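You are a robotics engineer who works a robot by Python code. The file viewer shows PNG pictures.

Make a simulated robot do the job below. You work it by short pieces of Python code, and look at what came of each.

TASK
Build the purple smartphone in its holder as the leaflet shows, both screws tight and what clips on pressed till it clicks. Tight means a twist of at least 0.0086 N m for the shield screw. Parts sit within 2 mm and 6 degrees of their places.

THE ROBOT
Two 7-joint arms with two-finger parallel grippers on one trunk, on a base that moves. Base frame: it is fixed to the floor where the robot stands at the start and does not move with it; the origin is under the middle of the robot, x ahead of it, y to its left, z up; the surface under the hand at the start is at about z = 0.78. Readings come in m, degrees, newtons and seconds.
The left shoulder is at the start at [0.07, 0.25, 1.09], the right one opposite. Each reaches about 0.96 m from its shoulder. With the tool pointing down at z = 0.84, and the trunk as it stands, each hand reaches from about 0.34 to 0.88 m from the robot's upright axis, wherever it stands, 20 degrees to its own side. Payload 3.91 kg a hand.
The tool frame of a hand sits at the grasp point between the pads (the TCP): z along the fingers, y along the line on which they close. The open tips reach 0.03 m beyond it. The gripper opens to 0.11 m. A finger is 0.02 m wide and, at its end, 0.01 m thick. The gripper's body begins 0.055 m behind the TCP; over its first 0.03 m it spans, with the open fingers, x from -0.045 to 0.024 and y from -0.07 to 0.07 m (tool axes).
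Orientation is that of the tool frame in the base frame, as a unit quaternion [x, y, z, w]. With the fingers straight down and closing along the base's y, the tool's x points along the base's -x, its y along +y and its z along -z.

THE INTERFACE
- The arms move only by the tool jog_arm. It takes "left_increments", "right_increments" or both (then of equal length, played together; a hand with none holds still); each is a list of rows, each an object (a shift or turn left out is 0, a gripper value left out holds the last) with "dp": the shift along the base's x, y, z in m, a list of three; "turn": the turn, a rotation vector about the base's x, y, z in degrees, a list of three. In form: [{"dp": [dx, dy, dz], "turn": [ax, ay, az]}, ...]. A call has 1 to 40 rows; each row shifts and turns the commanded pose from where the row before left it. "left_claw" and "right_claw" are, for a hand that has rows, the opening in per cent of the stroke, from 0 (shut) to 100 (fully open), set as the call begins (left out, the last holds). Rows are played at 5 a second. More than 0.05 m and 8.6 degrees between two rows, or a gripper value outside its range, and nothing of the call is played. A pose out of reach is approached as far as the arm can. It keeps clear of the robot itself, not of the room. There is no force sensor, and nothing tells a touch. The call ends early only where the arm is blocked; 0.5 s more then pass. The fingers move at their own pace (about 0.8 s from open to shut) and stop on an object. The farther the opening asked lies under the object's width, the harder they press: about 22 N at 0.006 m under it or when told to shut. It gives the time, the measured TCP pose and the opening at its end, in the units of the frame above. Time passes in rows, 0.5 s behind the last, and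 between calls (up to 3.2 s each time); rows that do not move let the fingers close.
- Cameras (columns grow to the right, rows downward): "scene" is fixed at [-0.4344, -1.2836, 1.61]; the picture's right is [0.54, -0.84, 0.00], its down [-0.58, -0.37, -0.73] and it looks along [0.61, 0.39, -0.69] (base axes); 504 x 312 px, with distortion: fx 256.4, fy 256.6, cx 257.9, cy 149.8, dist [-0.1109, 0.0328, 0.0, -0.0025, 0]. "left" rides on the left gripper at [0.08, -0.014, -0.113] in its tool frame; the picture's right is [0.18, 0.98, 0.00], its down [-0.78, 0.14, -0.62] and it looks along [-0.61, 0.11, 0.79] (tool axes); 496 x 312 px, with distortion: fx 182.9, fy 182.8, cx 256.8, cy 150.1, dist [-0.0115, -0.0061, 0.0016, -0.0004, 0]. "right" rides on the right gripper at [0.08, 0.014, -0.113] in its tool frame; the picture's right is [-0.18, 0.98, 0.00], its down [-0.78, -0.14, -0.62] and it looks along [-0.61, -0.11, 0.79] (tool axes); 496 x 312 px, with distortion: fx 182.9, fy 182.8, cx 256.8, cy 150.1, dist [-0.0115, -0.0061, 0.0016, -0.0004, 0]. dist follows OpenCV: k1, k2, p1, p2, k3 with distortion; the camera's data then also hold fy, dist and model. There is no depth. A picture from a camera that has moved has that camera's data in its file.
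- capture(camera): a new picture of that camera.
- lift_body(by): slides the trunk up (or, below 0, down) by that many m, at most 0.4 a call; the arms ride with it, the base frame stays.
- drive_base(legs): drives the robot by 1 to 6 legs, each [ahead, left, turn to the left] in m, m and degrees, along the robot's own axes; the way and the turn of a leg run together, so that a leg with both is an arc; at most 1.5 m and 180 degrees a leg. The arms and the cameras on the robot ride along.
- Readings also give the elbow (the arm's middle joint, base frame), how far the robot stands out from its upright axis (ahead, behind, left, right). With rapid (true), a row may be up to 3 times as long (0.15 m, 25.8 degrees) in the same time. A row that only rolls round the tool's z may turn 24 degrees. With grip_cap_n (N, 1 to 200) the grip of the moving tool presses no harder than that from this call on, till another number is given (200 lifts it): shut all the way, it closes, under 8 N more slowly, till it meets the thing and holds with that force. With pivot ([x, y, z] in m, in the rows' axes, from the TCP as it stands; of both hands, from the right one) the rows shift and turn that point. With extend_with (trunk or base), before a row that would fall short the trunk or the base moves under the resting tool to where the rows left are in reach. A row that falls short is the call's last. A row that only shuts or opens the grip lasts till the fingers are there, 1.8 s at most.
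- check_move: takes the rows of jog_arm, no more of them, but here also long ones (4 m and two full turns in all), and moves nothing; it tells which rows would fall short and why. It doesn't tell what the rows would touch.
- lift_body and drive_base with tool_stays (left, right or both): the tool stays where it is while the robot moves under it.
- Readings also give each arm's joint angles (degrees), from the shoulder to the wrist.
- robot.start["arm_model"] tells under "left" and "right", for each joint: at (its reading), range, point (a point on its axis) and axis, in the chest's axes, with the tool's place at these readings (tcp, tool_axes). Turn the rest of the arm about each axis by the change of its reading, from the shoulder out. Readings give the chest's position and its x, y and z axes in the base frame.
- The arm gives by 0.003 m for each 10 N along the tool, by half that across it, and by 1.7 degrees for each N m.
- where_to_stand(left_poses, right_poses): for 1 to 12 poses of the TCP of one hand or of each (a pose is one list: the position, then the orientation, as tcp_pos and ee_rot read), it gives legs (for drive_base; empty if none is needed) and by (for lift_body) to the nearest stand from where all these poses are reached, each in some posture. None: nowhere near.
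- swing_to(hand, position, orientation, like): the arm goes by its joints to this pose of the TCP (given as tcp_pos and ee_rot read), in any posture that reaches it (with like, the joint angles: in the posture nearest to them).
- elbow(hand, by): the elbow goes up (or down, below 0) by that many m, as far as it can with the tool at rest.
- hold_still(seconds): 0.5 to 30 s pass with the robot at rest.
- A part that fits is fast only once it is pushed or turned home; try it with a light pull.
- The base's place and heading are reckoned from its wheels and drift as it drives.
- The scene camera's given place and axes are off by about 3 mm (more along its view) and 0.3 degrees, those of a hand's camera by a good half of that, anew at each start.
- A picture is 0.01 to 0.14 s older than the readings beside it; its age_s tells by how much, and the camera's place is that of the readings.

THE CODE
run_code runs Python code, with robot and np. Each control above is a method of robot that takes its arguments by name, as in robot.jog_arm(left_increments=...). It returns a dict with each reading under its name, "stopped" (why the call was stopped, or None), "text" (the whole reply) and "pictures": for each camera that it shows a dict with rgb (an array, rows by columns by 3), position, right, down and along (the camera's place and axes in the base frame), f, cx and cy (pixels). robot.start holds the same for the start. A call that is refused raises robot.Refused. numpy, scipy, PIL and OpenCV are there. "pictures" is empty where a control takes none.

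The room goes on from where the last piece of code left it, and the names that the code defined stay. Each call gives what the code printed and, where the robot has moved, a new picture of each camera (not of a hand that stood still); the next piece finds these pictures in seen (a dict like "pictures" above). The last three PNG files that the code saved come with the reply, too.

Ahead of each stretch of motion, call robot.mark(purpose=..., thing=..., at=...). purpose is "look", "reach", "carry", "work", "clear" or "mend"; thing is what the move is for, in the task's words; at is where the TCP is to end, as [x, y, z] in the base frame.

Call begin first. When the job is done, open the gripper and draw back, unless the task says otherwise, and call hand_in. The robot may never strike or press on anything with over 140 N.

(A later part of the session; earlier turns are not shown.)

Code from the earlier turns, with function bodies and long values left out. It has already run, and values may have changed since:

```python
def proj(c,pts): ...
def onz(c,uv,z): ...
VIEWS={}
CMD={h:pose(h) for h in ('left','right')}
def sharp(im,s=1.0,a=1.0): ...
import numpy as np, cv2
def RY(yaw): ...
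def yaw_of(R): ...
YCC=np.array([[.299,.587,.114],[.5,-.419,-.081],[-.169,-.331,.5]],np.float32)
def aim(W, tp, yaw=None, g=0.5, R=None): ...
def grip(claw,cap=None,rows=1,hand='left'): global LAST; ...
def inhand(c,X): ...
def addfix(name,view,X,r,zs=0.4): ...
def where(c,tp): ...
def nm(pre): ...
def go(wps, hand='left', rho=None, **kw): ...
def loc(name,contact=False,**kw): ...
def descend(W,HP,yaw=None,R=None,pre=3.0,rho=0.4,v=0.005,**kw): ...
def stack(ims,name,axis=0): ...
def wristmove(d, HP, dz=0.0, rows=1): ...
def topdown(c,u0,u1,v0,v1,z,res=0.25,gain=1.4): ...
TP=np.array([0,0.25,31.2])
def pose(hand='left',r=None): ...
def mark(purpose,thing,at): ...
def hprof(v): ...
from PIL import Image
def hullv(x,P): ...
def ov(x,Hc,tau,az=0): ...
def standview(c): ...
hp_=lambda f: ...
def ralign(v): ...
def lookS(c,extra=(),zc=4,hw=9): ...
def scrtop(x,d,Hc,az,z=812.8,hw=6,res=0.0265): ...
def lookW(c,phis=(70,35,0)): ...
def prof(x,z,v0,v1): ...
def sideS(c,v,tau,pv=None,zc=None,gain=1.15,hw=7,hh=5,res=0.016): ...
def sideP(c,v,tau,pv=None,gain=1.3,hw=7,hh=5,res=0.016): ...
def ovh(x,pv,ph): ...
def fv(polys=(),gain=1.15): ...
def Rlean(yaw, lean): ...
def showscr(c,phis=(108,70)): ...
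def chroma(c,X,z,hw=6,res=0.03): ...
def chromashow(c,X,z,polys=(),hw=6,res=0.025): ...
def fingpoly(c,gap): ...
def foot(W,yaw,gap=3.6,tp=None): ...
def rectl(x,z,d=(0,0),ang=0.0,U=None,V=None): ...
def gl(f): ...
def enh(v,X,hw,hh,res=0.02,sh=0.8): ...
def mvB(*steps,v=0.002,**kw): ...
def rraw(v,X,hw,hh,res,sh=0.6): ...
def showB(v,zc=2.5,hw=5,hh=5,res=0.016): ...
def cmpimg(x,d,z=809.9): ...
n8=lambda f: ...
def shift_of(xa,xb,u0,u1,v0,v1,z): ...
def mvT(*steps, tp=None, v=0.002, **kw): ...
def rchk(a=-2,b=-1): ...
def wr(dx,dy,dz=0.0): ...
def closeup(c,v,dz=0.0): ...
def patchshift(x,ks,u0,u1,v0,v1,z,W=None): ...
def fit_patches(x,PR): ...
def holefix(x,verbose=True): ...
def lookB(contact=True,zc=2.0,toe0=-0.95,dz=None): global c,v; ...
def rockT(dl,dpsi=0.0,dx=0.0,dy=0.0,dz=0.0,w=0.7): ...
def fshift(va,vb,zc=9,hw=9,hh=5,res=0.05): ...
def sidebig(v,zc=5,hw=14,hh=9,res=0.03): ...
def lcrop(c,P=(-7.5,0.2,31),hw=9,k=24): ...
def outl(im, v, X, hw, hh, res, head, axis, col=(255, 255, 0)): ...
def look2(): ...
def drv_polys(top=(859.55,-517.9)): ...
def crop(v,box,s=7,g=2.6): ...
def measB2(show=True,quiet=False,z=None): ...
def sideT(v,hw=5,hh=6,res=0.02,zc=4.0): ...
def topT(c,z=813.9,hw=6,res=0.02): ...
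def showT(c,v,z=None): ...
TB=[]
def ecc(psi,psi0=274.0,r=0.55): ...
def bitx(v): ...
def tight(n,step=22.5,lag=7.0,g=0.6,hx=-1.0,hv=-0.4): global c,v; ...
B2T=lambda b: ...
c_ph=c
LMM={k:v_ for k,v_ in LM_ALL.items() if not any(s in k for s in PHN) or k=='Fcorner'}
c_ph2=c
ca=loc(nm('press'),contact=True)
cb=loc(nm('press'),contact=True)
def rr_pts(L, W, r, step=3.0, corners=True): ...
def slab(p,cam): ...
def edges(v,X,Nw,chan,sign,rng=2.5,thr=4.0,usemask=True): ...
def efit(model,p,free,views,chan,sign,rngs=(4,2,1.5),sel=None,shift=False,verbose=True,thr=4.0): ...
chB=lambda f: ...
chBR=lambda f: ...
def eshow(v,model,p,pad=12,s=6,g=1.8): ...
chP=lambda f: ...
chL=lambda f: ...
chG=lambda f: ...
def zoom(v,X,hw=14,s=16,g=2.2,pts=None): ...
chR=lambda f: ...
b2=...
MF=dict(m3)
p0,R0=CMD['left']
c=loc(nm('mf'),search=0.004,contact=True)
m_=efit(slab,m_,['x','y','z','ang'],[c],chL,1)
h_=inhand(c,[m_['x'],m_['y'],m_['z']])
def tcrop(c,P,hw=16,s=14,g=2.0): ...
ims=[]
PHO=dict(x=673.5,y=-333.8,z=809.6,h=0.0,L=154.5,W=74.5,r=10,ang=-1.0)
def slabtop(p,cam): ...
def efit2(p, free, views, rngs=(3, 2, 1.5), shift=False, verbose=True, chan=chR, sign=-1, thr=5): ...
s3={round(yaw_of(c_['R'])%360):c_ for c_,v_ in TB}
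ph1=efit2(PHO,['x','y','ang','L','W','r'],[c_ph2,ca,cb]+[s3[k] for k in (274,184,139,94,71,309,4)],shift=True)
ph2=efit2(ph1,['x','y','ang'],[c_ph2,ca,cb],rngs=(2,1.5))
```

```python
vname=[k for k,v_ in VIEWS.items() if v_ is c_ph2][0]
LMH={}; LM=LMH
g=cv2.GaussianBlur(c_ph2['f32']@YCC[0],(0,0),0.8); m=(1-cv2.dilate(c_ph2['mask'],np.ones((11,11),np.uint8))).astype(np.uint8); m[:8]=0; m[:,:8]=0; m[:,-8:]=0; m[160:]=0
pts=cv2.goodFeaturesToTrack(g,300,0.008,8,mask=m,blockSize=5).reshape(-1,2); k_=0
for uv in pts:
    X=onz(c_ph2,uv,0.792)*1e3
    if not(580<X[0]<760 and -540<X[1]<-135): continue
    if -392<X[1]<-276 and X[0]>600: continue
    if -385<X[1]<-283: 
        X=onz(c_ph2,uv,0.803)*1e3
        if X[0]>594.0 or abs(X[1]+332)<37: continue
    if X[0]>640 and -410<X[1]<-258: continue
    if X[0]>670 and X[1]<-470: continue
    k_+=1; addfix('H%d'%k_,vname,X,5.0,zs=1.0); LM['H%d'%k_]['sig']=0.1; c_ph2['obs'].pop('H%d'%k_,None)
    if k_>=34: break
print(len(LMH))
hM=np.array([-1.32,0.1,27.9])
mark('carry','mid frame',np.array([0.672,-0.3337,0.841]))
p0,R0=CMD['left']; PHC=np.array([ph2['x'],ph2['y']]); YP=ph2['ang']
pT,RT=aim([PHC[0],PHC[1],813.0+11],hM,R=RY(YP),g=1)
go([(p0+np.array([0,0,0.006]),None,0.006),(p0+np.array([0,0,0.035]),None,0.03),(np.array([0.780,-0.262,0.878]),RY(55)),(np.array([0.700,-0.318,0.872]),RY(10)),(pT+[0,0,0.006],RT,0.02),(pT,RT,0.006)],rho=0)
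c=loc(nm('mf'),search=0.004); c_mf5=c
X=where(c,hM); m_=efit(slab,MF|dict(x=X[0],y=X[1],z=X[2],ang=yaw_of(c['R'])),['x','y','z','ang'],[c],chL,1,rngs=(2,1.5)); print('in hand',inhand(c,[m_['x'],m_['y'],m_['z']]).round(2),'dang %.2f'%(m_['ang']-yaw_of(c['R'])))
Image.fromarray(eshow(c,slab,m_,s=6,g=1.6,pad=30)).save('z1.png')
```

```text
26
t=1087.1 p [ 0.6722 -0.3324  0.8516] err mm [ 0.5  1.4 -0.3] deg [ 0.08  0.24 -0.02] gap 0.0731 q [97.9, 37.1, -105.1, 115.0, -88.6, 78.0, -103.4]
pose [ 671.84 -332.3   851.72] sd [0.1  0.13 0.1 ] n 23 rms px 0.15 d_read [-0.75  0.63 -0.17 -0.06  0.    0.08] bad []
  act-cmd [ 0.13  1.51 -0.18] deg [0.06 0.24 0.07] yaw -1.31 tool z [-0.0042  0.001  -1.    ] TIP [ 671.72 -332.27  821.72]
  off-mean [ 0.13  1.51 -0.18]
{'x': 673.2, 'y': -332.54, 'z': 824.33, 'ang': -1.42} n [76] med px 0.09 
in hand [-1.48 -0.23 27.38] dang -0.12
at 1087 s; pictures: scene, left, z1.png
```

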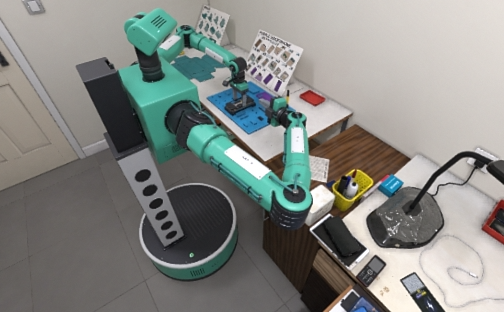

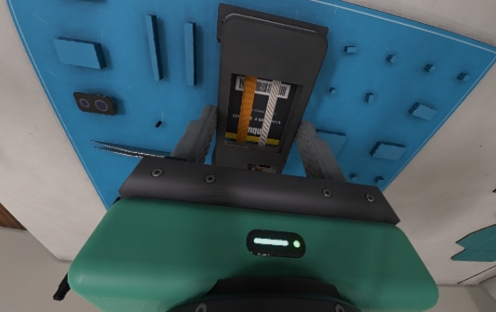

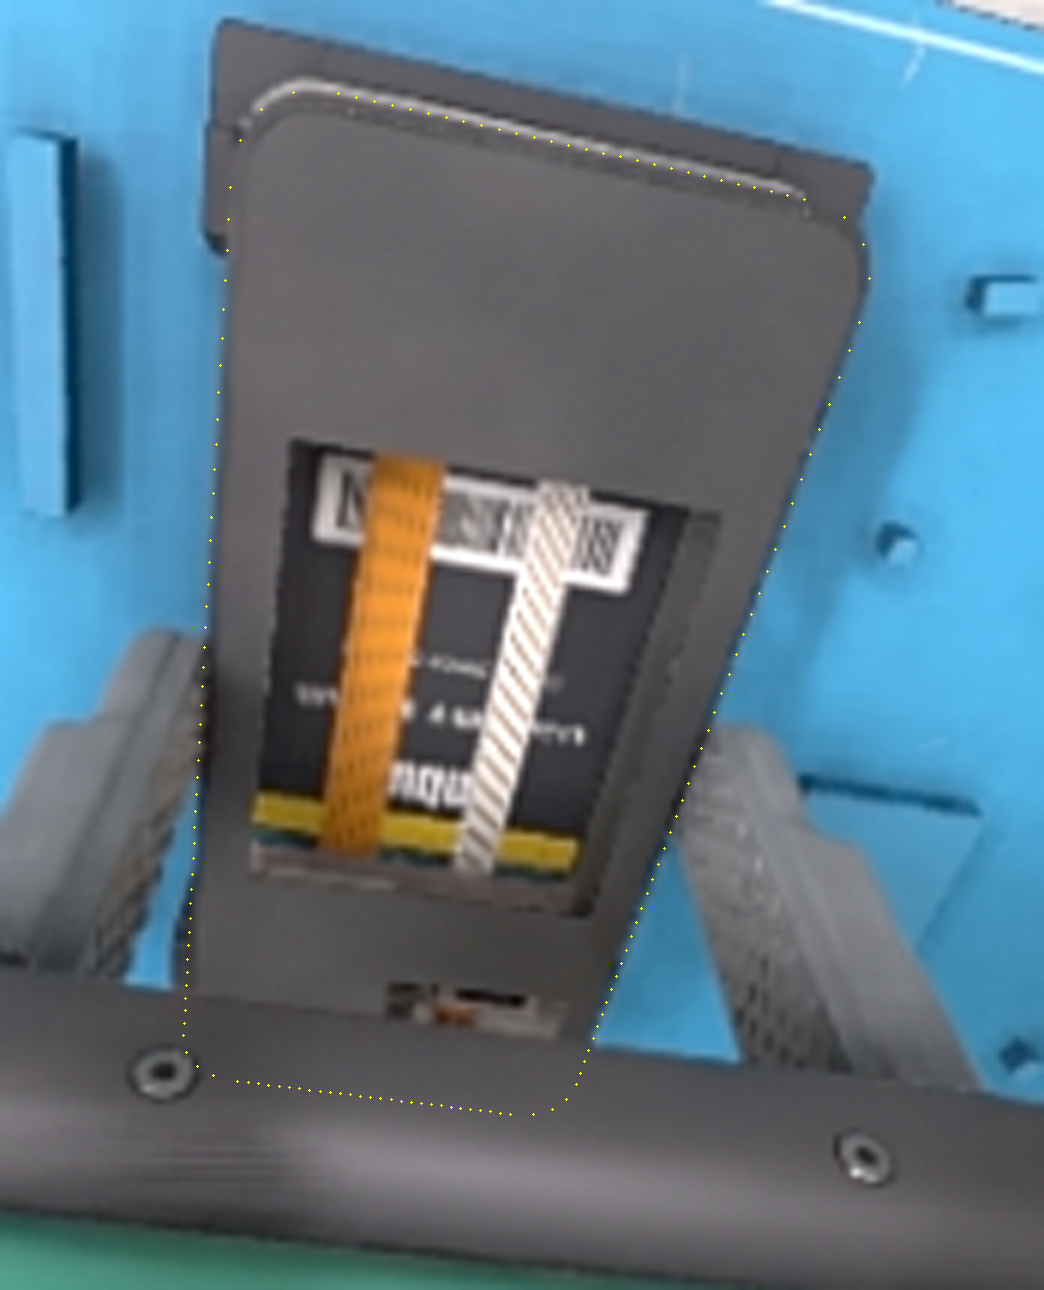

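```python
hM=np.array([-1.42,0.0,27.5])
c=descend([PHC[0],PHC[1],815.6],hM,R=RY(YP+0.05),rho=0.4)
Image.fromarray(eshow(c,slabtop,ph2,s=6,g=1.6,pad=20)).save('z1.png')
```

```text
pose [ 672.07 -333.99  842.83] sd [0.09 0.12 0.1 ] n 24 rms px 0.22 d_read [-0.44  0.45 -0.45 -0.1   0.01  0.15] bad [('H21', [-0.8, -0.3])]
  act-cmd [ 0.4  -0.27 -0.27] deg [-0.23 -0.1  -0.04] yaw -1.36 tool z [-0.0003 -0.0036 -1.    ] TIP [ 672.06 -334.1   812.83]
  off-mean [ 0.45  0.33 -0.3 ]
   -> point [ 673.48 -334.12  815.33] err [ 0.44 -0.38 -0.27] in tool [-0.45 -0.37  0.27] gap 0.0731
at 1088 s; pictures: scene, left, z1.png
```

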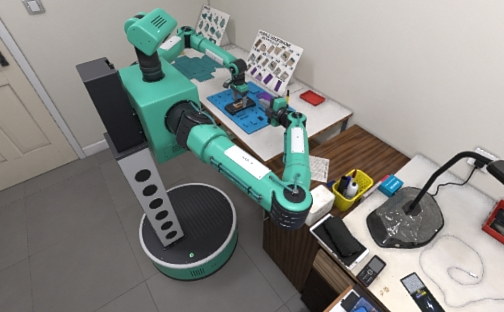

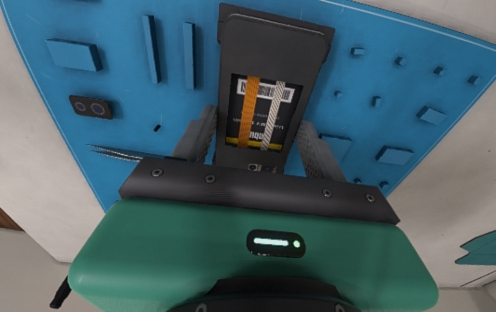

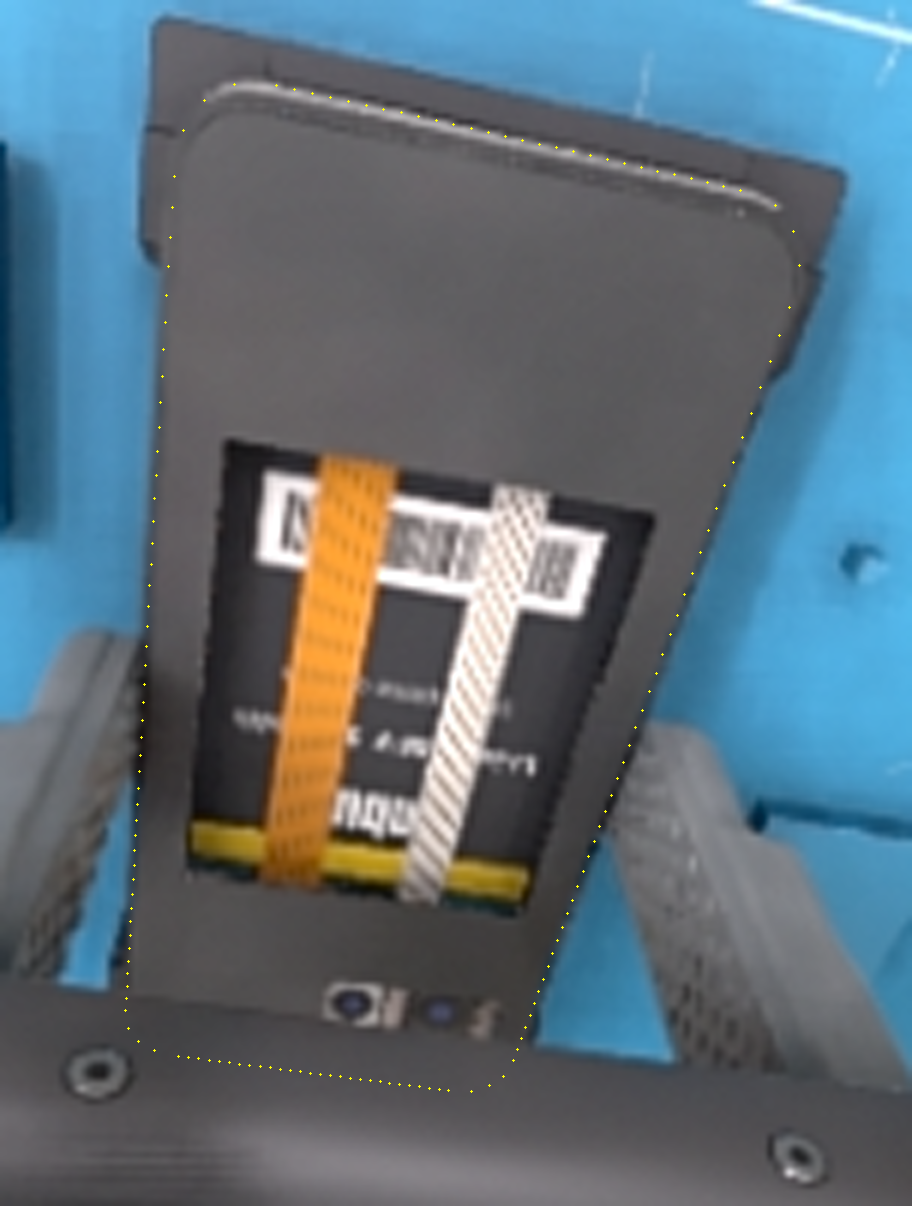

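```python
WM=np.array([PHC[0]-0.1,PHC[1],815.3])
wristmove([-0.5,0.35],hM,dz=-0.6)
c=loc(nm('s'),n=4); print((where(c,hM)-WM).round(2))
e=(where(c,hM)-WM)
if np.hypot(*e[:2])<0.45:
    p0,R0=CMD['left']; go([(p0+np.array([0,0,-0.0028]),None,0.0015)],quiet=True)
    c=loc(nm('s'),n=4,contact=True); print(where(c,hM).round(2),(where(c,hM)-WM).round(2),'tips',where(c,TP)[2].round(2))
Image.fromarray(eshow(c,slabtop,ph2,s=6,g=1.6,pad=20)).save('z1.png')
```

```text
pose [ 671.28 -333.43  842.35] sd [0.09 0.13 0.1 ] n 23 rms px 0.19 d_read [-0.67  0.28 -0.4  -0.11 -0.03  0.14] bad []
  act-cmd [-0.35  0.25  0.11] deg [-0.11 -0.12  0.02] yaw -1.33 tool z [-0.0005 -0.0039 -1.    ] TIP [ 671.26 -333.55  812.35]
  off-mean [ 0.02  0.59 -0.05]
[-0.25  0.17 -0.45]
pose [ 671.68 -333.94  840.69] sd [0.09 0.13 0.1 ] n 24 rms px 0.18 d_read [-0.56  0.68 -0.28 -0.13  0.02  0.06] bad []
  act-cmd [ 0.4  -0.51  1.14] deg [ 0.1  -0.04  0.  ] yaw -1.33 tool z [ 0.0002 -0.0022 -1.    ] TIP [ 671.68 -334.01  810.69]
  off-mean [0.38 0.07 1.09]
[ 673.1  -334.04  813.19] [ 0.17 -0.3  -2.11] tips 809.49
at 1089 s; pictures: scene, z1.png
```

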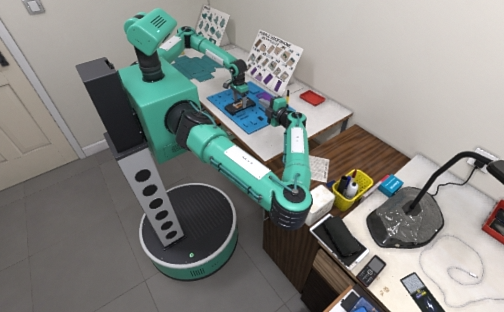

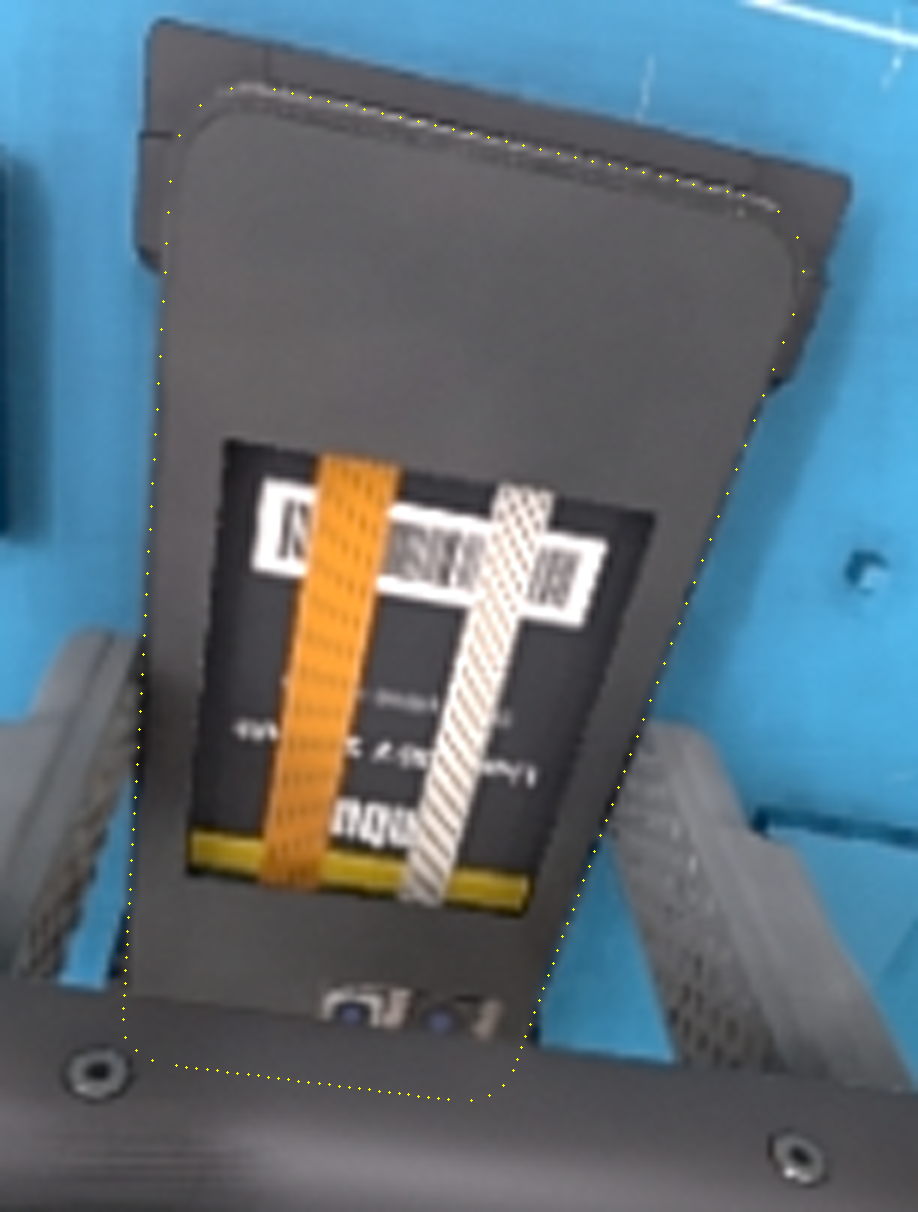

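```python
c_mf6=c
grip(72,200,rows=1)
p0,R0=CMD['left']; go([(p0+np.array([0,0,0.0085]),None,0.005)],quiet=True)
c=loc(nm('mf'),n=6); c_mf7=c
# window edges give the frame's pose: fit the window in the held view first
def win(p,cam):
    P=[];N=[]
    for b in np.linspace(-0.85,0.85,14): P+=[(p['a0'],b*p['w']/2+p['b0']),(p['a1'],b*p['w']/2+p['b0'])]; N+=[(1,0),(-1,0)]
    for a in np.linspace(0.08,0.92,16): P+=[(p['a0']+a*(p['a1']-p['a0']),p['b0']-p['w']/2),(p['a0']+a*(p['a1']-p['a0']),p['b0']+p['w']/2)]; N+=[(0,1),(0,-1)]
    P=np.array(P);N=np.array(N,float); a=np.radians(p['ang']); R2=np.array([[np.cos(a),-np.sin(a)],[np.sin(a),np.cos(a)]])
    return np.c_[P@R2.T+[p['x'],p['y']],np.full(len(P),p['z'])],np.c_[N@R2.T,np.zeros(len(P))],P,N
X=where(c_mf6,hM); F0=dict(x=X[0],y=X[1],z=X[2],ang=yaw_of(c_mf6['R'])-0.05,a0=-39.5,a1=28.5,b0=0,w=56)
chM=lambda f:f.mean(2).astype(float)
W0=efit(win,F0,['a0','b0','w'],[c_mf6],chM,-1,rngs=(3,1.5),sel=lambda P,N:N[:,0]>-0.5); 
W1=efit(win,W0,['x','y','z','ang'],[c],chM,-1,rngs=(2,1.5),sel=lambda P,N:N[:,0]>-0.5); print({k:round(W0[k],2) for k in ('x','y','z','ang')})
stack([eshow(c_mf6,win,W0,s=5,g=1.8,pad=55),eshow(c,win,W1,s=5,g=1.8,pad=55)],'z1.png',axis=1)
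```

```text
t=1089.7 gap 0.0791 None
pose [ 672.45 -332.74  847.03] sd [0.09 0.13 0.1 ] n 23 rms px 0.13 d_read [-0.87 -0.43 -0.86 -0.12 -0.03  0.01] bad []
  act-cmd [ 0.77  1.2  -2.16] deg [0.07 0.08 0.01] yaw -1.32 tool z [-0.0012 -0.001  -1.    ] TIP [ 672.41 -332.78  817.03]
  off-mean [ 1.15  1.27 -1.07]
{'a0': -41.15, 'b0': 0.3, 'w': 56.31} n [42] med px 0.13 
{'x': 673.12, 'y': -334.16, 'z': 813.39, 'ang': -1.38} n [43] med px 0.09 
{'x': np.float64(673.1), 'y': np.float64(-334.04), 'z': np.float64(813.19), 'ang': np.float64(-1.38)}
at 1091 s; pictures: scene, left, z1.png
```

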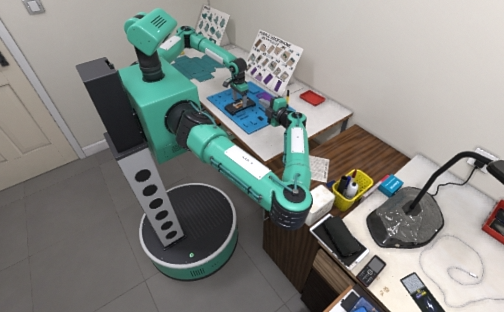

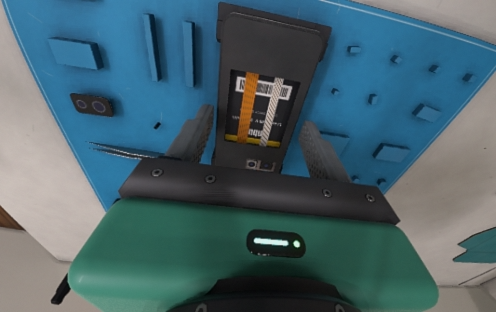

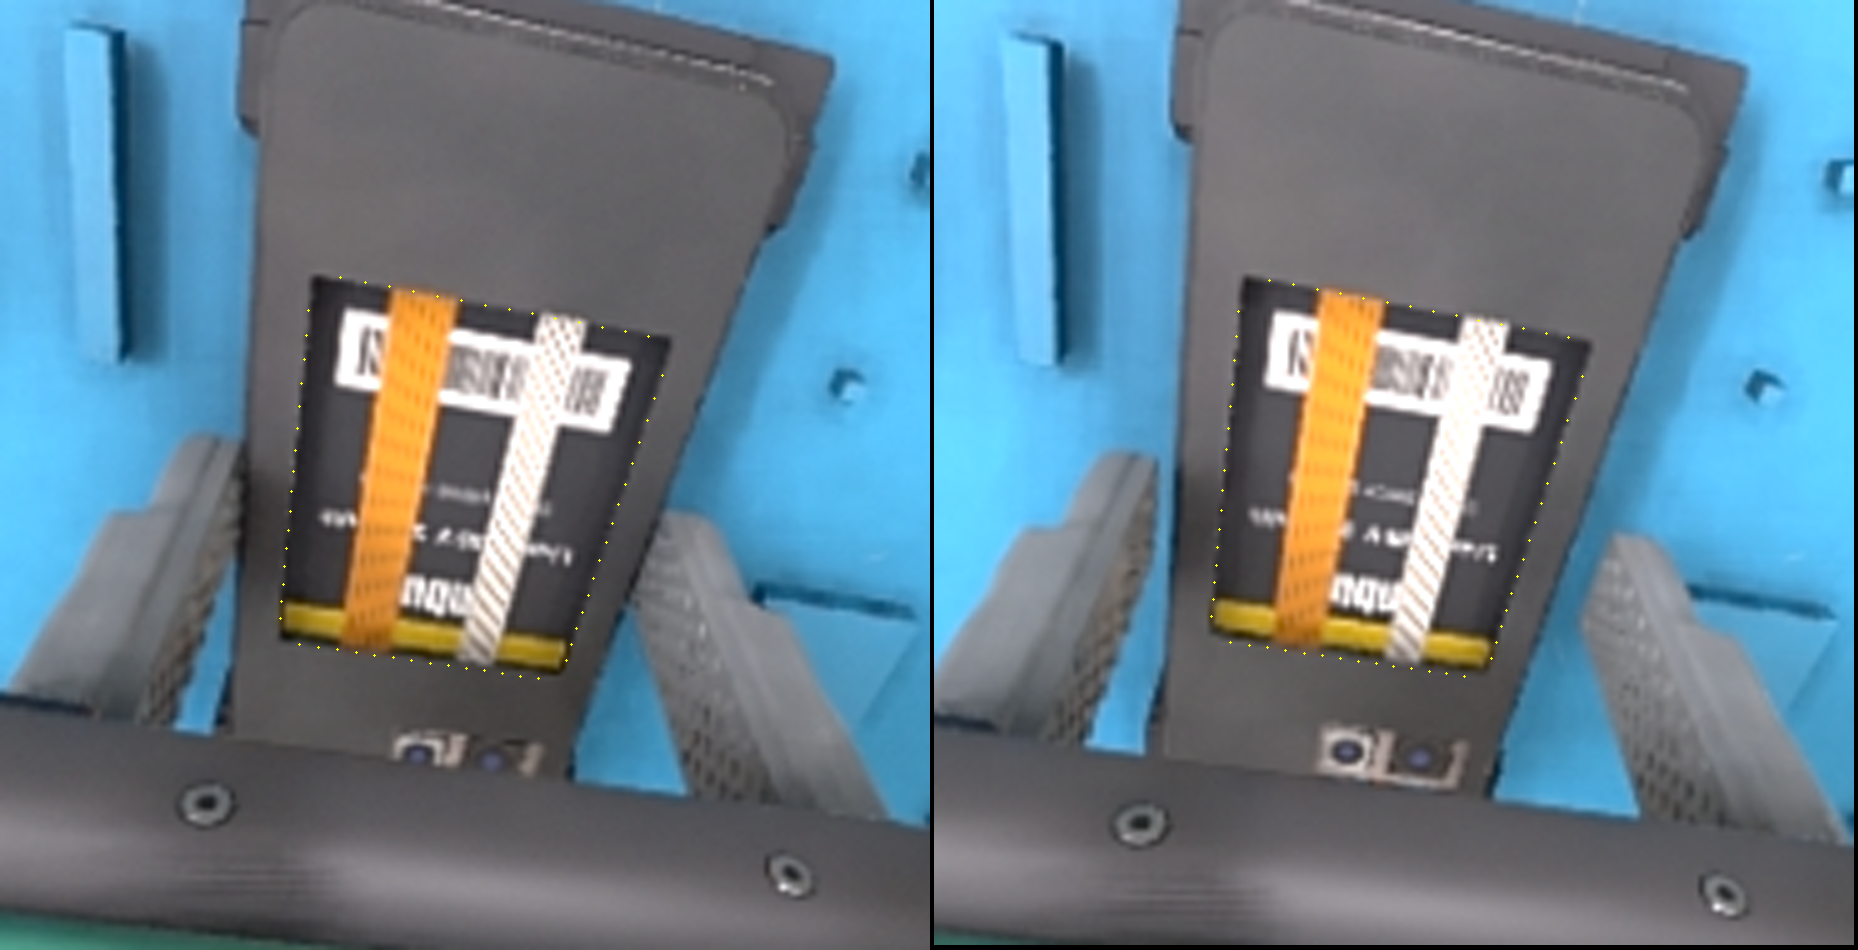

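```python
mark('work','mid frame',np.array([0.6725,-0.334,0.8444]))
grip(49,200,rows=1)
p0,R0=CMD['left']
go([(p0+np.array([0,-0.0010,-0.0012]),None,0.002),(p0+np.array([0,-0.0010,-0.0036]),None,0.002)],quiet=True)
ca=loc(nm('press'),contact=True); print(where(ca,TP).round(2))
p0,R0=CMD['left']
go([(p0+np.array([0,0.0009,-0.0080]),None,0.002)],quiet=True,hold=1)
cb=loc(nm('press'),contact=True); print(where(cb,TP).round(2),'force about %.0f N'%(cb['off'][2]*3.3))
for x_ in (ca,cb): efit(win,W1,['x','y','z','ang'],[x_],chM,-1,rngs=(2,1.5),sel=lambda P,N:(N[:,0]>-0.5)&(P[:,0]<-12))
stack([eshow(x_,slabtop,ph2,s=5,g=1.8,pad=12) for x_ in (ca,cb)],'z1.png',axis=1)
```

```text
t=1091.7 gap 0.054 None
pose [ 671.71 -334.22  844.46] sd [0.09 0.13 0.1 ] n 23 rms px 0.19 d_read [ 0.   -0.13  0.62 -0.17 -0.01  0.02] bad [('H22', [-0.9, 0.0])]
  act-cmd [-0.74 -0.48  1.03] deg [ 0.03  0.03 -0.06] yaw -1.38 tool z [-0.0018 -0.0005 -1.    ] TIP [ 671.65 -334.24  814.46]
  off-mean [0.23 0.73 0.01]
[ 671.66 -333.99  813.26]
pose [ 671.71 -334.24  844.16] sd [0.09 0.13 0.1 ] n 23 rms px 0.15 d_read [-0.   -0.12  0.64 -0.14 -0.01  0.03] bad []
  act-cmd [ 0.   -0.91  7.7 ] deg [-0.05 -0.13  0.01] yaw -1.37 tool z [ 0.0004 -0.0015 -1.    ] TIP [ 671.72 -334.28  814.16]
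  off-mean [ 0.23 -0.19  7.72]
[ 671.73 -334.03  812.96] force about 25 N
{'x': 672.9, 'y': -333.85, 'z': 811.58, 'ang': -1.3} n [22] med px 0.05 
{'x': 672.82, 'y': -333.91, 'z': 812.11, 'ang': -1.31} n [22] med px 0.05
at 1094 s; pictures: scene, left, z1.png
```

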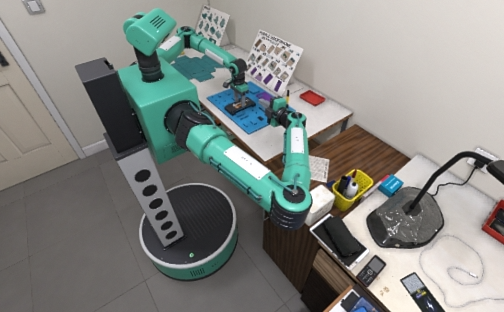

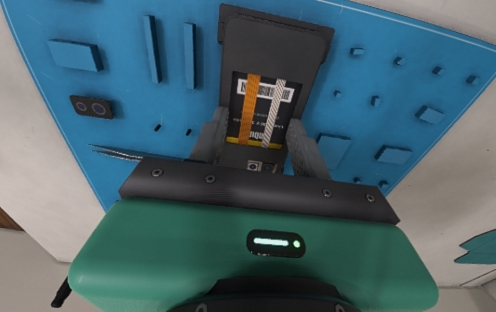

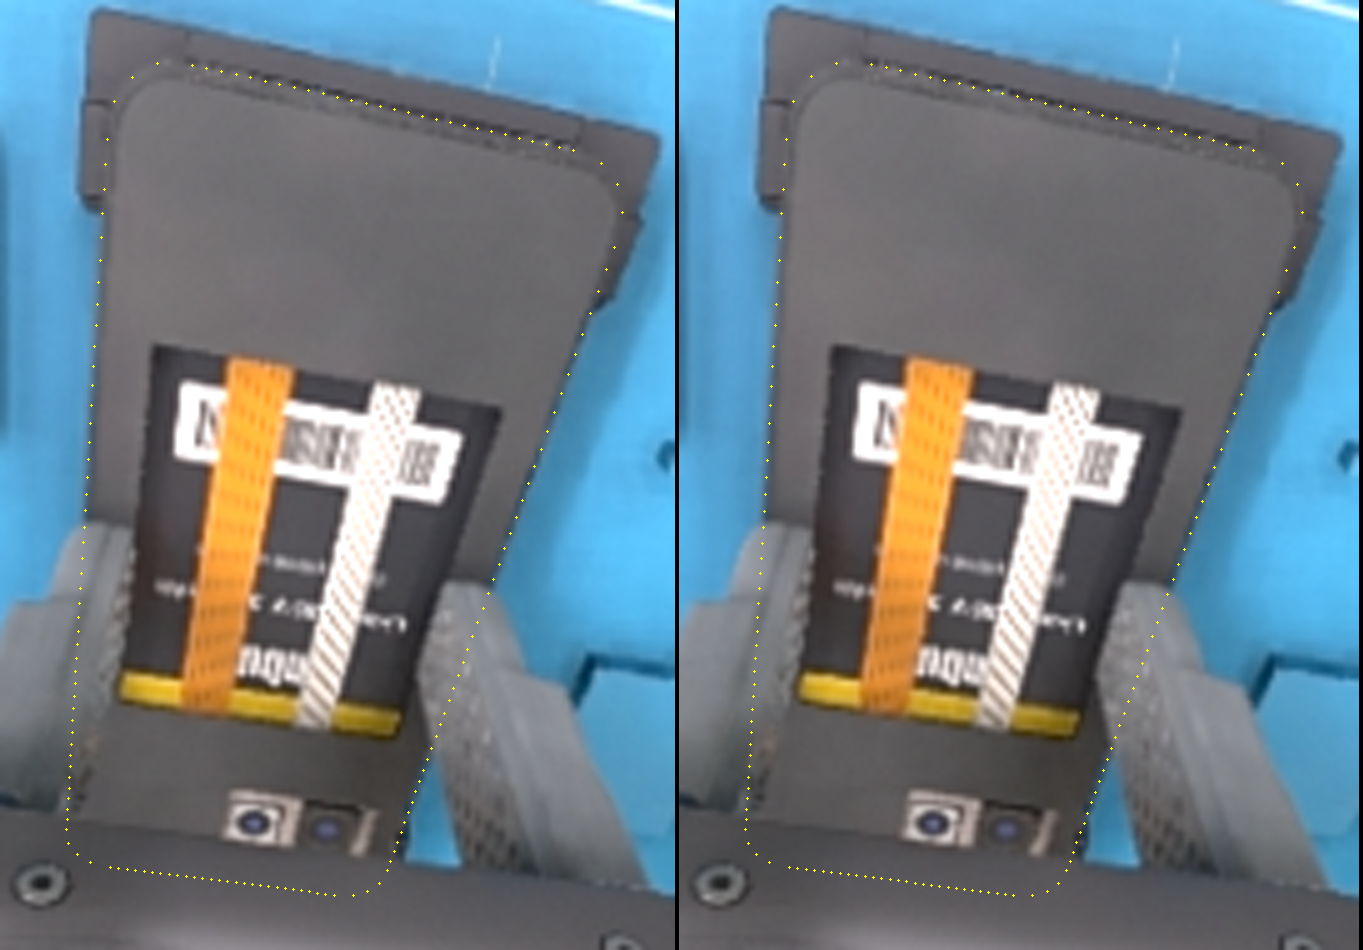

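```python
p0,R0=CMD['left']
go([(p0+np.array([0,-0.0008,0.0107]),None,0.006)],quiet=True)
c=loc(nm('s'),n=4); print(where(c,TP).round(2))
if where(c,TP)[2]<814.0:
    p0,R0=CMD['left']; go([(p0+np.array([0,0,0.0015]),None,0.006)],quiet=True); c=loc(nm('s'),n=4); print(where(c,TP).round(2))
grip(72,200,rows=1)
p0,R0=CMD['left']; t_=where(c,TP)
go([(p0+np.array([0,(-333.85-t_[1])*0.5e-3,(811.0-t_[2])*1e-3]),None,0.003)],quiet=True)
c=loc(nm('s'),n=4); print(where(c,TP).round(2))
```

```text
pose [ 672.72 -333.6   847.78] sd [0.09 0.13 0.1 ] n 23 rms px 0.16 d_read [-0.73  0.48  0.42 -0.15 -0.01  0.05] bad []
  act-cmd [ 1.02  1.44 -7.08] deg [0.1  0.18 0.04] yaw -1.34 tool z [-0.0027  0.0003 -1.    ] TIP [ 672.64 -333.59  817.78]
  off-mean [1.25 1.26 0.64]
[ 672.65 -333.34  816.58]
t=1095.2 gap 0.0792 None
pose [ 671.6  -334.16  841.14] sd [0.08 0.12 0.1 ] n 24 rms px 0.19 d_read [-0.31  0.52  0.39 -0.09 -0.    0.03] bad []
  act-cmd [-1.12 -0.31 -1.06] deg [0.07 0.02 0.  ] yaw -1.34 tool z [-0.0029  0.0015 -1.    ] TIP [ 671.51 -334.12  811.14]
  off-mean [-0.07  0.86 -0.42]
[ 671.51 -333.87  809.94]
at 1096 s; pictures: scene, left
```

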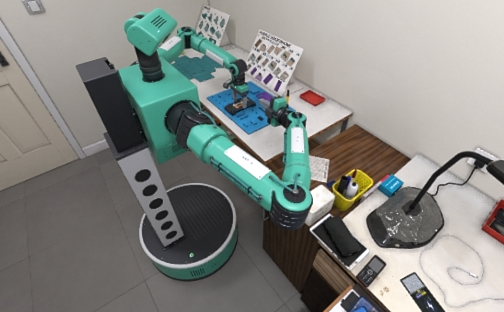

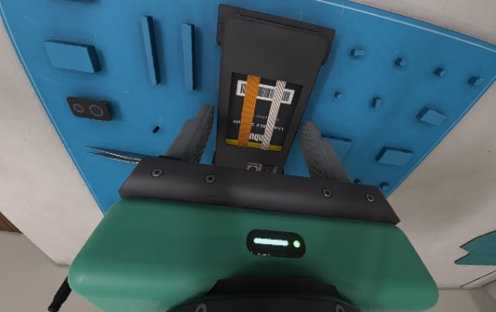

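```python
p0,R0=CMD['left']
go([(p0+np.array([0,0,0.0011]),None,0.003)],quiet=True)
grip(60,2.5,rows=2)
c1=loc(nm('s'),n=6); print(where(c1,TP).round(2))
p0,R0=CMD['left']; go([(p0+np.array([0,0,0.0036]),None,0.0015)],quiet=True)
c2=loc(nm('s'),n=6,contact=True); print(where(c2,TP).round(2),c2['gap'])
for x_ in (c1,c2): efit(win,W1,['x','y','z','ang'],[x_],chM,-1,rngs=(2,1.5),sel=lambda P,N:(N[:,0]>-0.5))
stack([topdown(x_,585,745,-385,-285,813.2,res=0.16,gain=2.2) for x_ in (c1,c2)],'z1.png',axis=1)
```

```text
t=1098.0 gap 0.0715 None
pose [ 672.07 -334.48  842.39] sd [0.09 0.12 0.1 ] n 22 rms px 0.17 d_read [-0.62 -0.06 -0.05 -0.1  -0.02 -0.01] bad []
  act-cmd [ 0.47 -0.32  0.15] deg [-0.   -0.07  0.05] yaw -1.29 tool z [-0.0017  0.0014 -1.    ] TIP [ 672.02 -334.44  812.39]
  off-mean [ 0.39  0.53 -0.22]
[ 672.02 -334.19  811.19]
pose [ 672.94 -333.97  846.26] sd [0.09 0.13 0.1 ] n 23 rms px 0.15 d_read [-1.   -0.29  0.07 -0.15  0.01  0.06] bad []
  act-cmd [0.87 0.51 0.27] deg [ 0.02 -0.02 -0.  ] yaw -1.29 tool z [-0.0012  0.0017 -1.    ] TIP [ 672.9  -333.92  816.26]
  off-mean [1.21 0.93 0.05]
[ 672.9  -333.67  815.06] 0.0663
{'x': 672.87, 'y': -334.42, 'z': 812.77, 'ang': -1.11} n [42] med px 0.11 
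{'x': 672.94, 'y': -334.29, 'z': 812.45, 'ang': -1.16} n [43] med px 0.10
at 1099 s; pictures: scene, left, z1.png
```

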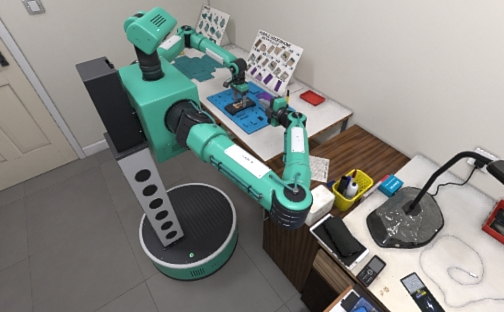

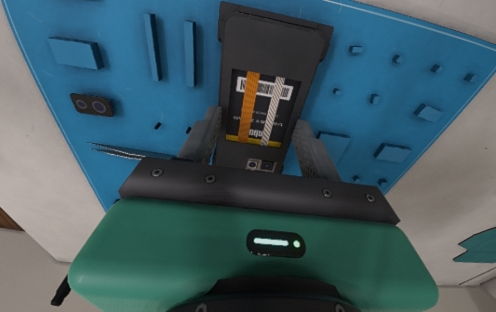

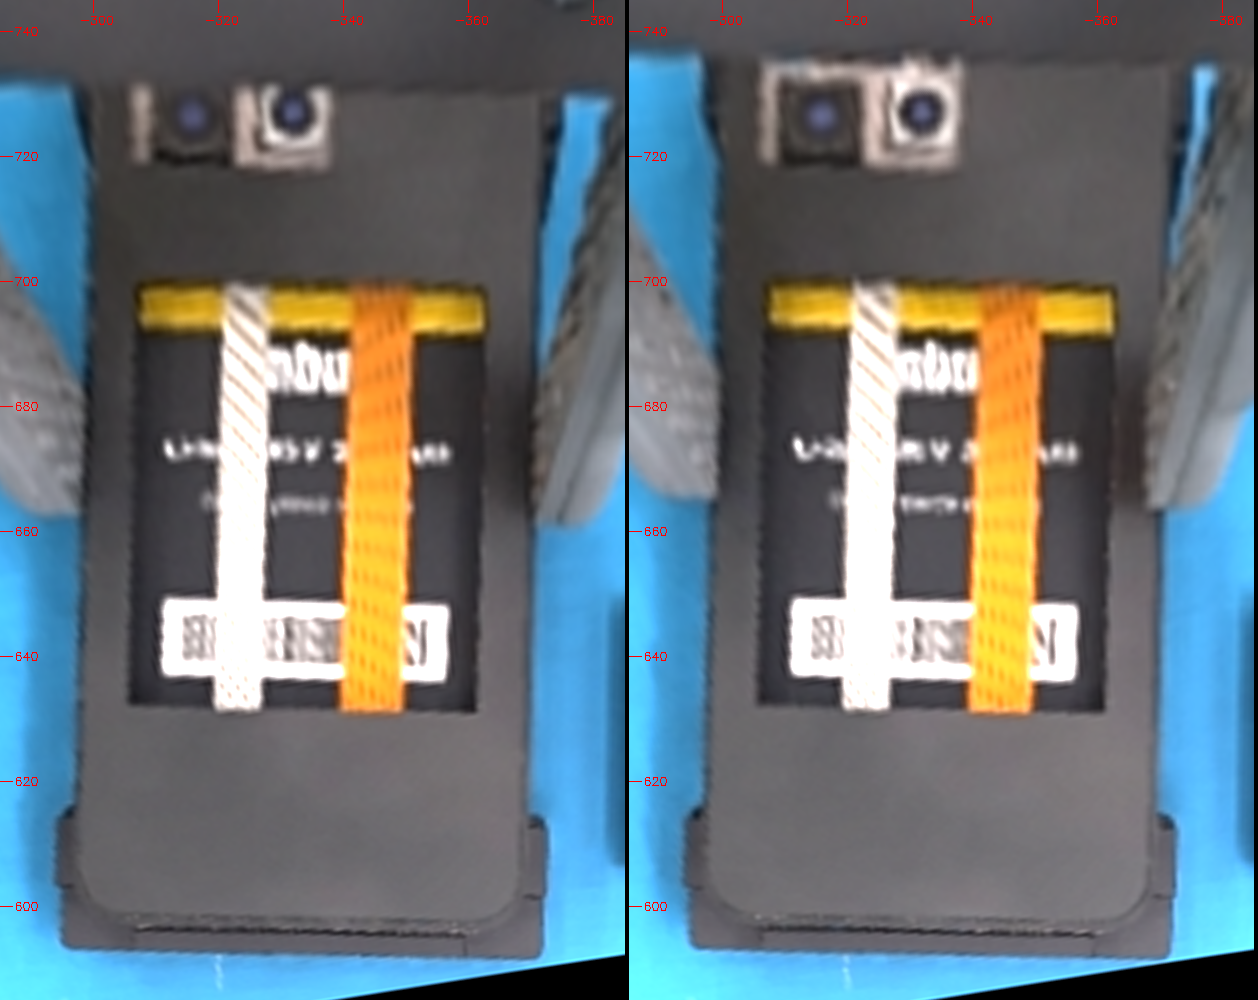

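```python
def patchshift(va,vb,u0,u1,v0,v1,z,res=0.1,m=20):
    def R_(v_):
        U,V=np.meshgrid(np.arange(u0,u1,res),np.arange(v0,v1,res),indexing='ij'); uv=proj(v_,np.c_[U.ravel(),V.ravel(),np.full(U.size,z)]*1e-3).reshape(*U.shape,2).astype(np.float32)
        return np.log(cv2.remap(v_['f32'].astype(np.float32),uv[...,0],uv[...,1],cv2.INTER_CUBIC).clip(0,None)+15).astype(np.float32)
    A=R_(va); B=R_(vb); r=cv2.matchTemplate(B,A[m:-m,m:-m],cv2.TM_CCOEFF_NORMED); j,i=np.unravel_index(r.argmax(),r.shape); j=np.clip(j,1,r.shape[0]-2); i=np.clip(i,1,r.shape[1]-2)
    sp=lambda a0,a1,a2:0.5*(a0-a2)/(a0-2*a1+a2); return np.array([(j-m+sp(*r[j-1:j+2,i]))*res,(i-m+sp(*r[j,i-1:i+2]))*res]).round(2),round(float(r.max()),3)
for nme,vv in (('held',c_mf6),('released',c_mf7),('touch',ca),('press',cb),('grip',c1),('pulled',c2)):
    print(nme,'barN',patchshift(c_ph2,vv,635,652,-319,-306.5,809.9),'barS',patchshift(c_ph2,vv,635,652,-359,-347,809.9),'nbu',patchshift(c_ph2,vv,678,697,-345,-318,810.1),'| win',end=' ')
    efit(win,W1|dict(z=813.2),['x','y','ang'],[vv],chM,-1,rngs=(2,1.5),sel=lambda P,N:(N[:,0]>-0.5)&((P[:,0]<-12)|(P[:,0]>14)|(nme not in('touch','press'))))
```

```text
held barN (array([0.2 , 0.04]), 0.984) barS (array([0.2 , 0.04]), 0.916) nbu (array([-0.01,  0.16]), 0.948) | win {'x': 673.11, 'y': -334.0, 'ang': -1.19} n [42] med px 0.14 
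released barN (array([0.14, 0.04]), 0.961) barS (array([ 0.25, -0.02]), 0.908) nbu (array([ 0.07, -0.11]), 0.932) | win {'x': 673.17, 'y': -334.14, 'ang': -1.38} n [43] med px 0.10 
touch barN (array([0.17, 0.03]), 0.969) barS (array([0.09, 0.04]), 0.986) nbu (array([-0.05,  0.08]), 0.953) | win {'x': 672.47, 'y': -333.86, 'ang': -1.17} n [23] med px 0.23 
press barN (array([ 0.19, -0.02]), 0.976) barS (array([ 0.14, -0.  ]), 0.984) nbu (array([-0.01,  0.04]), 0.951) | win {'x': 672.52, 'y': -333.92, 'ang': -1.19} n [23] med px 0.13 
grip barN (array([ 0.35, -0.5 ]), 0.973) barS (array([ 0.44, -0.57]), 0.915) nbu (array([ 0.15, -0.38]), 0.93) | win {'x': 672.75, 'y': -334.47, 'ang': -1.12} n [42] med px 0.14 
pulled barN (array([ 0.3 , -0.48]), 0.966) barS (array([ 0.47, -0.57]), 0.963) nbu (array([ 0.26, -0.57]), 0.956) | win {'x': 672.74, 'y': -334.38, 'ang': -1.21} n [43] med px 0.16
at 1099 s; pictures: none, as the robot has not moved
```

```python
c_fr=c2
BC=dict(b2)
mark('reach','back cover',np.array([0.8429,-0.3773,0.828]))
p0,R0=CMD['left']; LM=LMM
p_,R_=aim([BC['x'],BC['y'],BC['z']+7.5],TP+[-0.7,0,0],R=RY(BC['ang']))
go([(p0+np.array([0.002,0,0.014]),None,0.015),(np.array([0.720,-0.345,0.875]),RY(25)),(np.array([0.825,-0.374,0.868]),RY(82)),(p_+[0,0,0.008],R_,0.02),(p_,R_,0.008)],claw=82,grip_cap_n=200,rho=0)
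c=loc(nm('bc'),search=0.004); c_bc1=c
b_=efit(slab,BC,['x','y','z','ang'],[c],chR,-1); print('in hand',inhand(c,[b_['x'],b_['y'],b_['z']]).round(2),'dang %.2f'%(b_['ang']-yaw_of(c['R'])),'reading',pose('left')[0]*1e3)
Image.fromarray(eshow(c,slab,b_,s=5,g=1.5,pad=30)).save('z1.png')
```

```text
t=1102.7 p [ 0.843  -0.3764  0.8372] err mm [-0.1  1.5 -0.7] deg [-0.25  0.04 -0.38] gap 0.0905 q [94.3, 21.0, -105.1, 77.8, -83.1, 77.4, -35.3]
pose [ 843.42 -375.89  836.1 ] sd [0.11 0.14 0.3 ] n 17 rms px 0.61 d_read [-0.14  0.21 -0.78  0.03 -0.08  0.19] bad [('Cfped3', [1.8, 0.2]), ('Dfped4', [-0.2, 1.1]), ('Fcov', [-1.4, -2.0])]
  act-cmd [ 0.3   2.08 -1.84] deg [-0.14 -0.02 -0.17] yaw 88.37 tool z [ 0.0003 -0.0025 -1.    ] TIP [ 843.43 -375.97  806.1 ]
  off-mean [ 0.3   2.08 -1.84]
{'x': 842.22, 'y': -377.54, 'z': 798.73, 'ang': 88.87} n [114] med px 0.10 
in hand [ 1.59  1.16 37.38] dang 0.50 reading [ 842.97718646 -376.4345859   837.2       ]
at 1103 s; pictures: scene, left, z1.png
```

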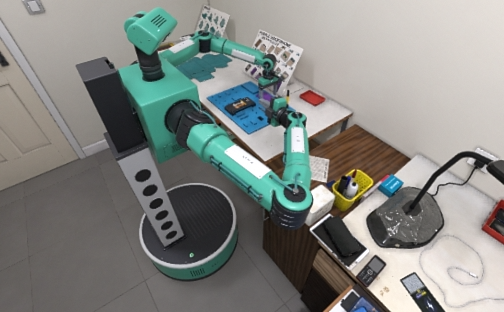

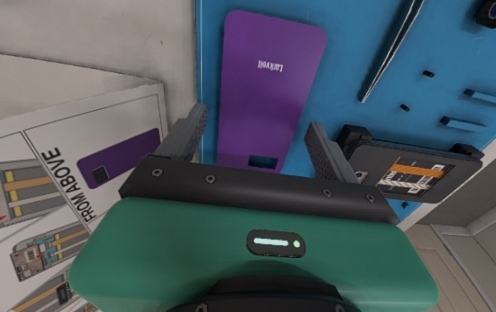

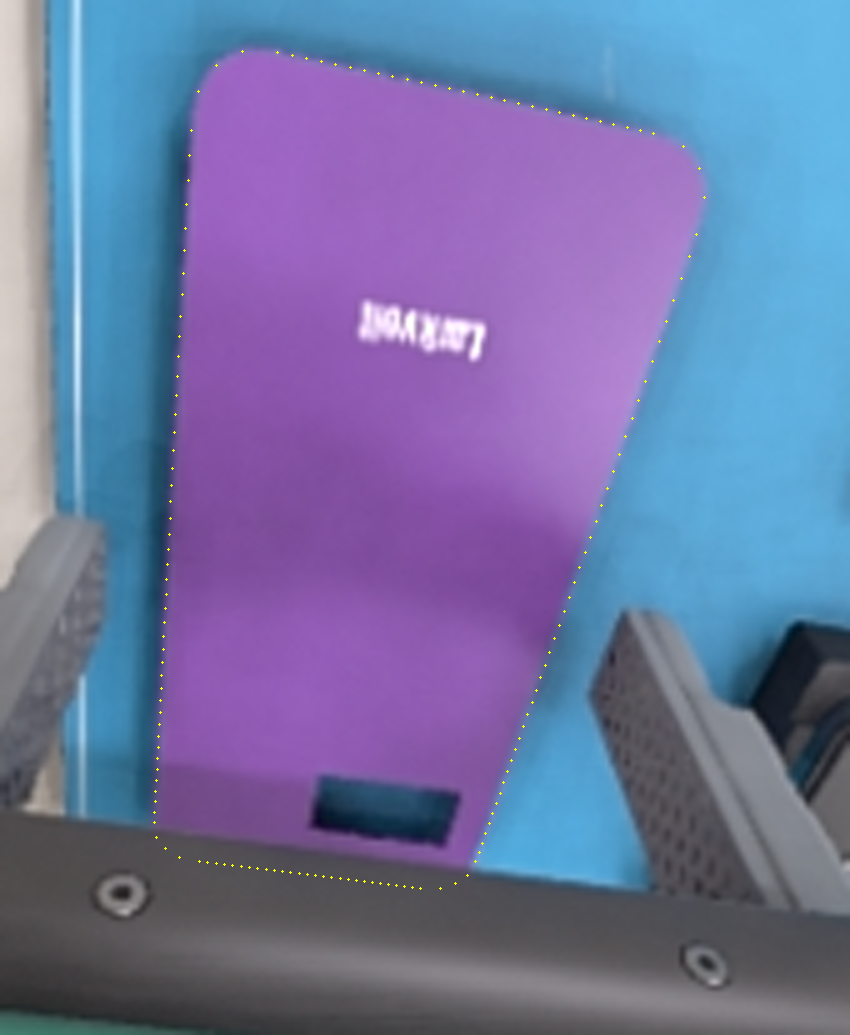

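```python
Wc=np.array([b_['x'],b_['y'],b_['z']])
p_,R_=aim(Wc,[-0.7,0.25,29.3],R=RY(b_['ang']),g=0.8)
go([(p_+[0,0,0.004],R_,0.005),(p_,R_,0.003)],quiet=True,rho=0.0)
c=loc(nm('bc'),search=0.004); c_bc2=c
b_=efit(slab,b_,['x','y','z','ang'],[c],chR,-1); h_=inhand(c,[b_['x'],b_['y'],b_['z']]); print('in hand',h_.round(2),'dang %.2f'%(b_['ang']-yaw_of(c['R'])),'reading',pose('left')[0]*1e3)
if 27.9<h_[2]<29.6 and abs(h_[1]-0.25)<1.6:
    grip(0,200,rows=2)
    c=loc(nm('bc'),search=0.004,contact=True); c_bc3=c
    b_=efit(slab,b_,['x','y','z','ang'],[c],chR,-1); h_=inhand(c,[b_['x'],b_['y'],b_['z']]); print('in hand',h_.round(2),'dang %.2f'%(b_['ang']-yaw_of(c['R'])))
Image.fromarray(eshow(c,slab,b_,s=5,g=1.5,pad=30)).save('z1.png')
```

```text
pose [ 842.95 -377.59  826.34] sd [0.13 0.19 0.63] n 11 rms px 0.60 d_read [-0.97 -0.33 -1.11  0.01 -0.2   0.16] bad [('Fcov', [-1.5, -2.1])]
  act-cmd [ 0.49  0.64 -1.68] deg [ 0.34 -0.35  0.04] yaw 88.81 tool z [ 0.0061  0.0054 -1.    ] TIP [ 843.14 -377.43  796.34]
  off-mean [ 0.49  0.64 -1.68]
{'x': 842.35, 'y': -377.54, 'z': 798.35, 'ang': 88.79} n [108] med px 0.09 
in hand [ 0.12  0.77 27.99] dang -0.01 reading [ 843.93325037 -377.69392771  826.6       ]
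t=1104.5 gap 0.0734 None
pose [ 842.54 -378.18  826.53] sd [0.13 0.22 0.76] n 12 rms px 0.47 d_read [-1.42  0.71 -1.61  0.01 -0.29  0.19] bad [('ped2', [0.7, 0.1]), ('Fcov', [-0.8, -1.6])]
  act-cmd [-0.41 -0.59  0.18] deg [ 0.19  0.01 -0.03] yaw 88.77 tool z [ 0.006   0.0088 -0.9999] TIP [ 842.72 -377.91  796.53]
  off-mean [ 0.09 -0.12 -1.37]
{'x': 842.56, 'y': -377.79, 'z': 798.82, 'ang': 88.88} n [84] med px 0.13 
in hand [-0.14  0.15 27.71] dang 0.11
at 1105 s; pictures: scene, left, z1.png
```

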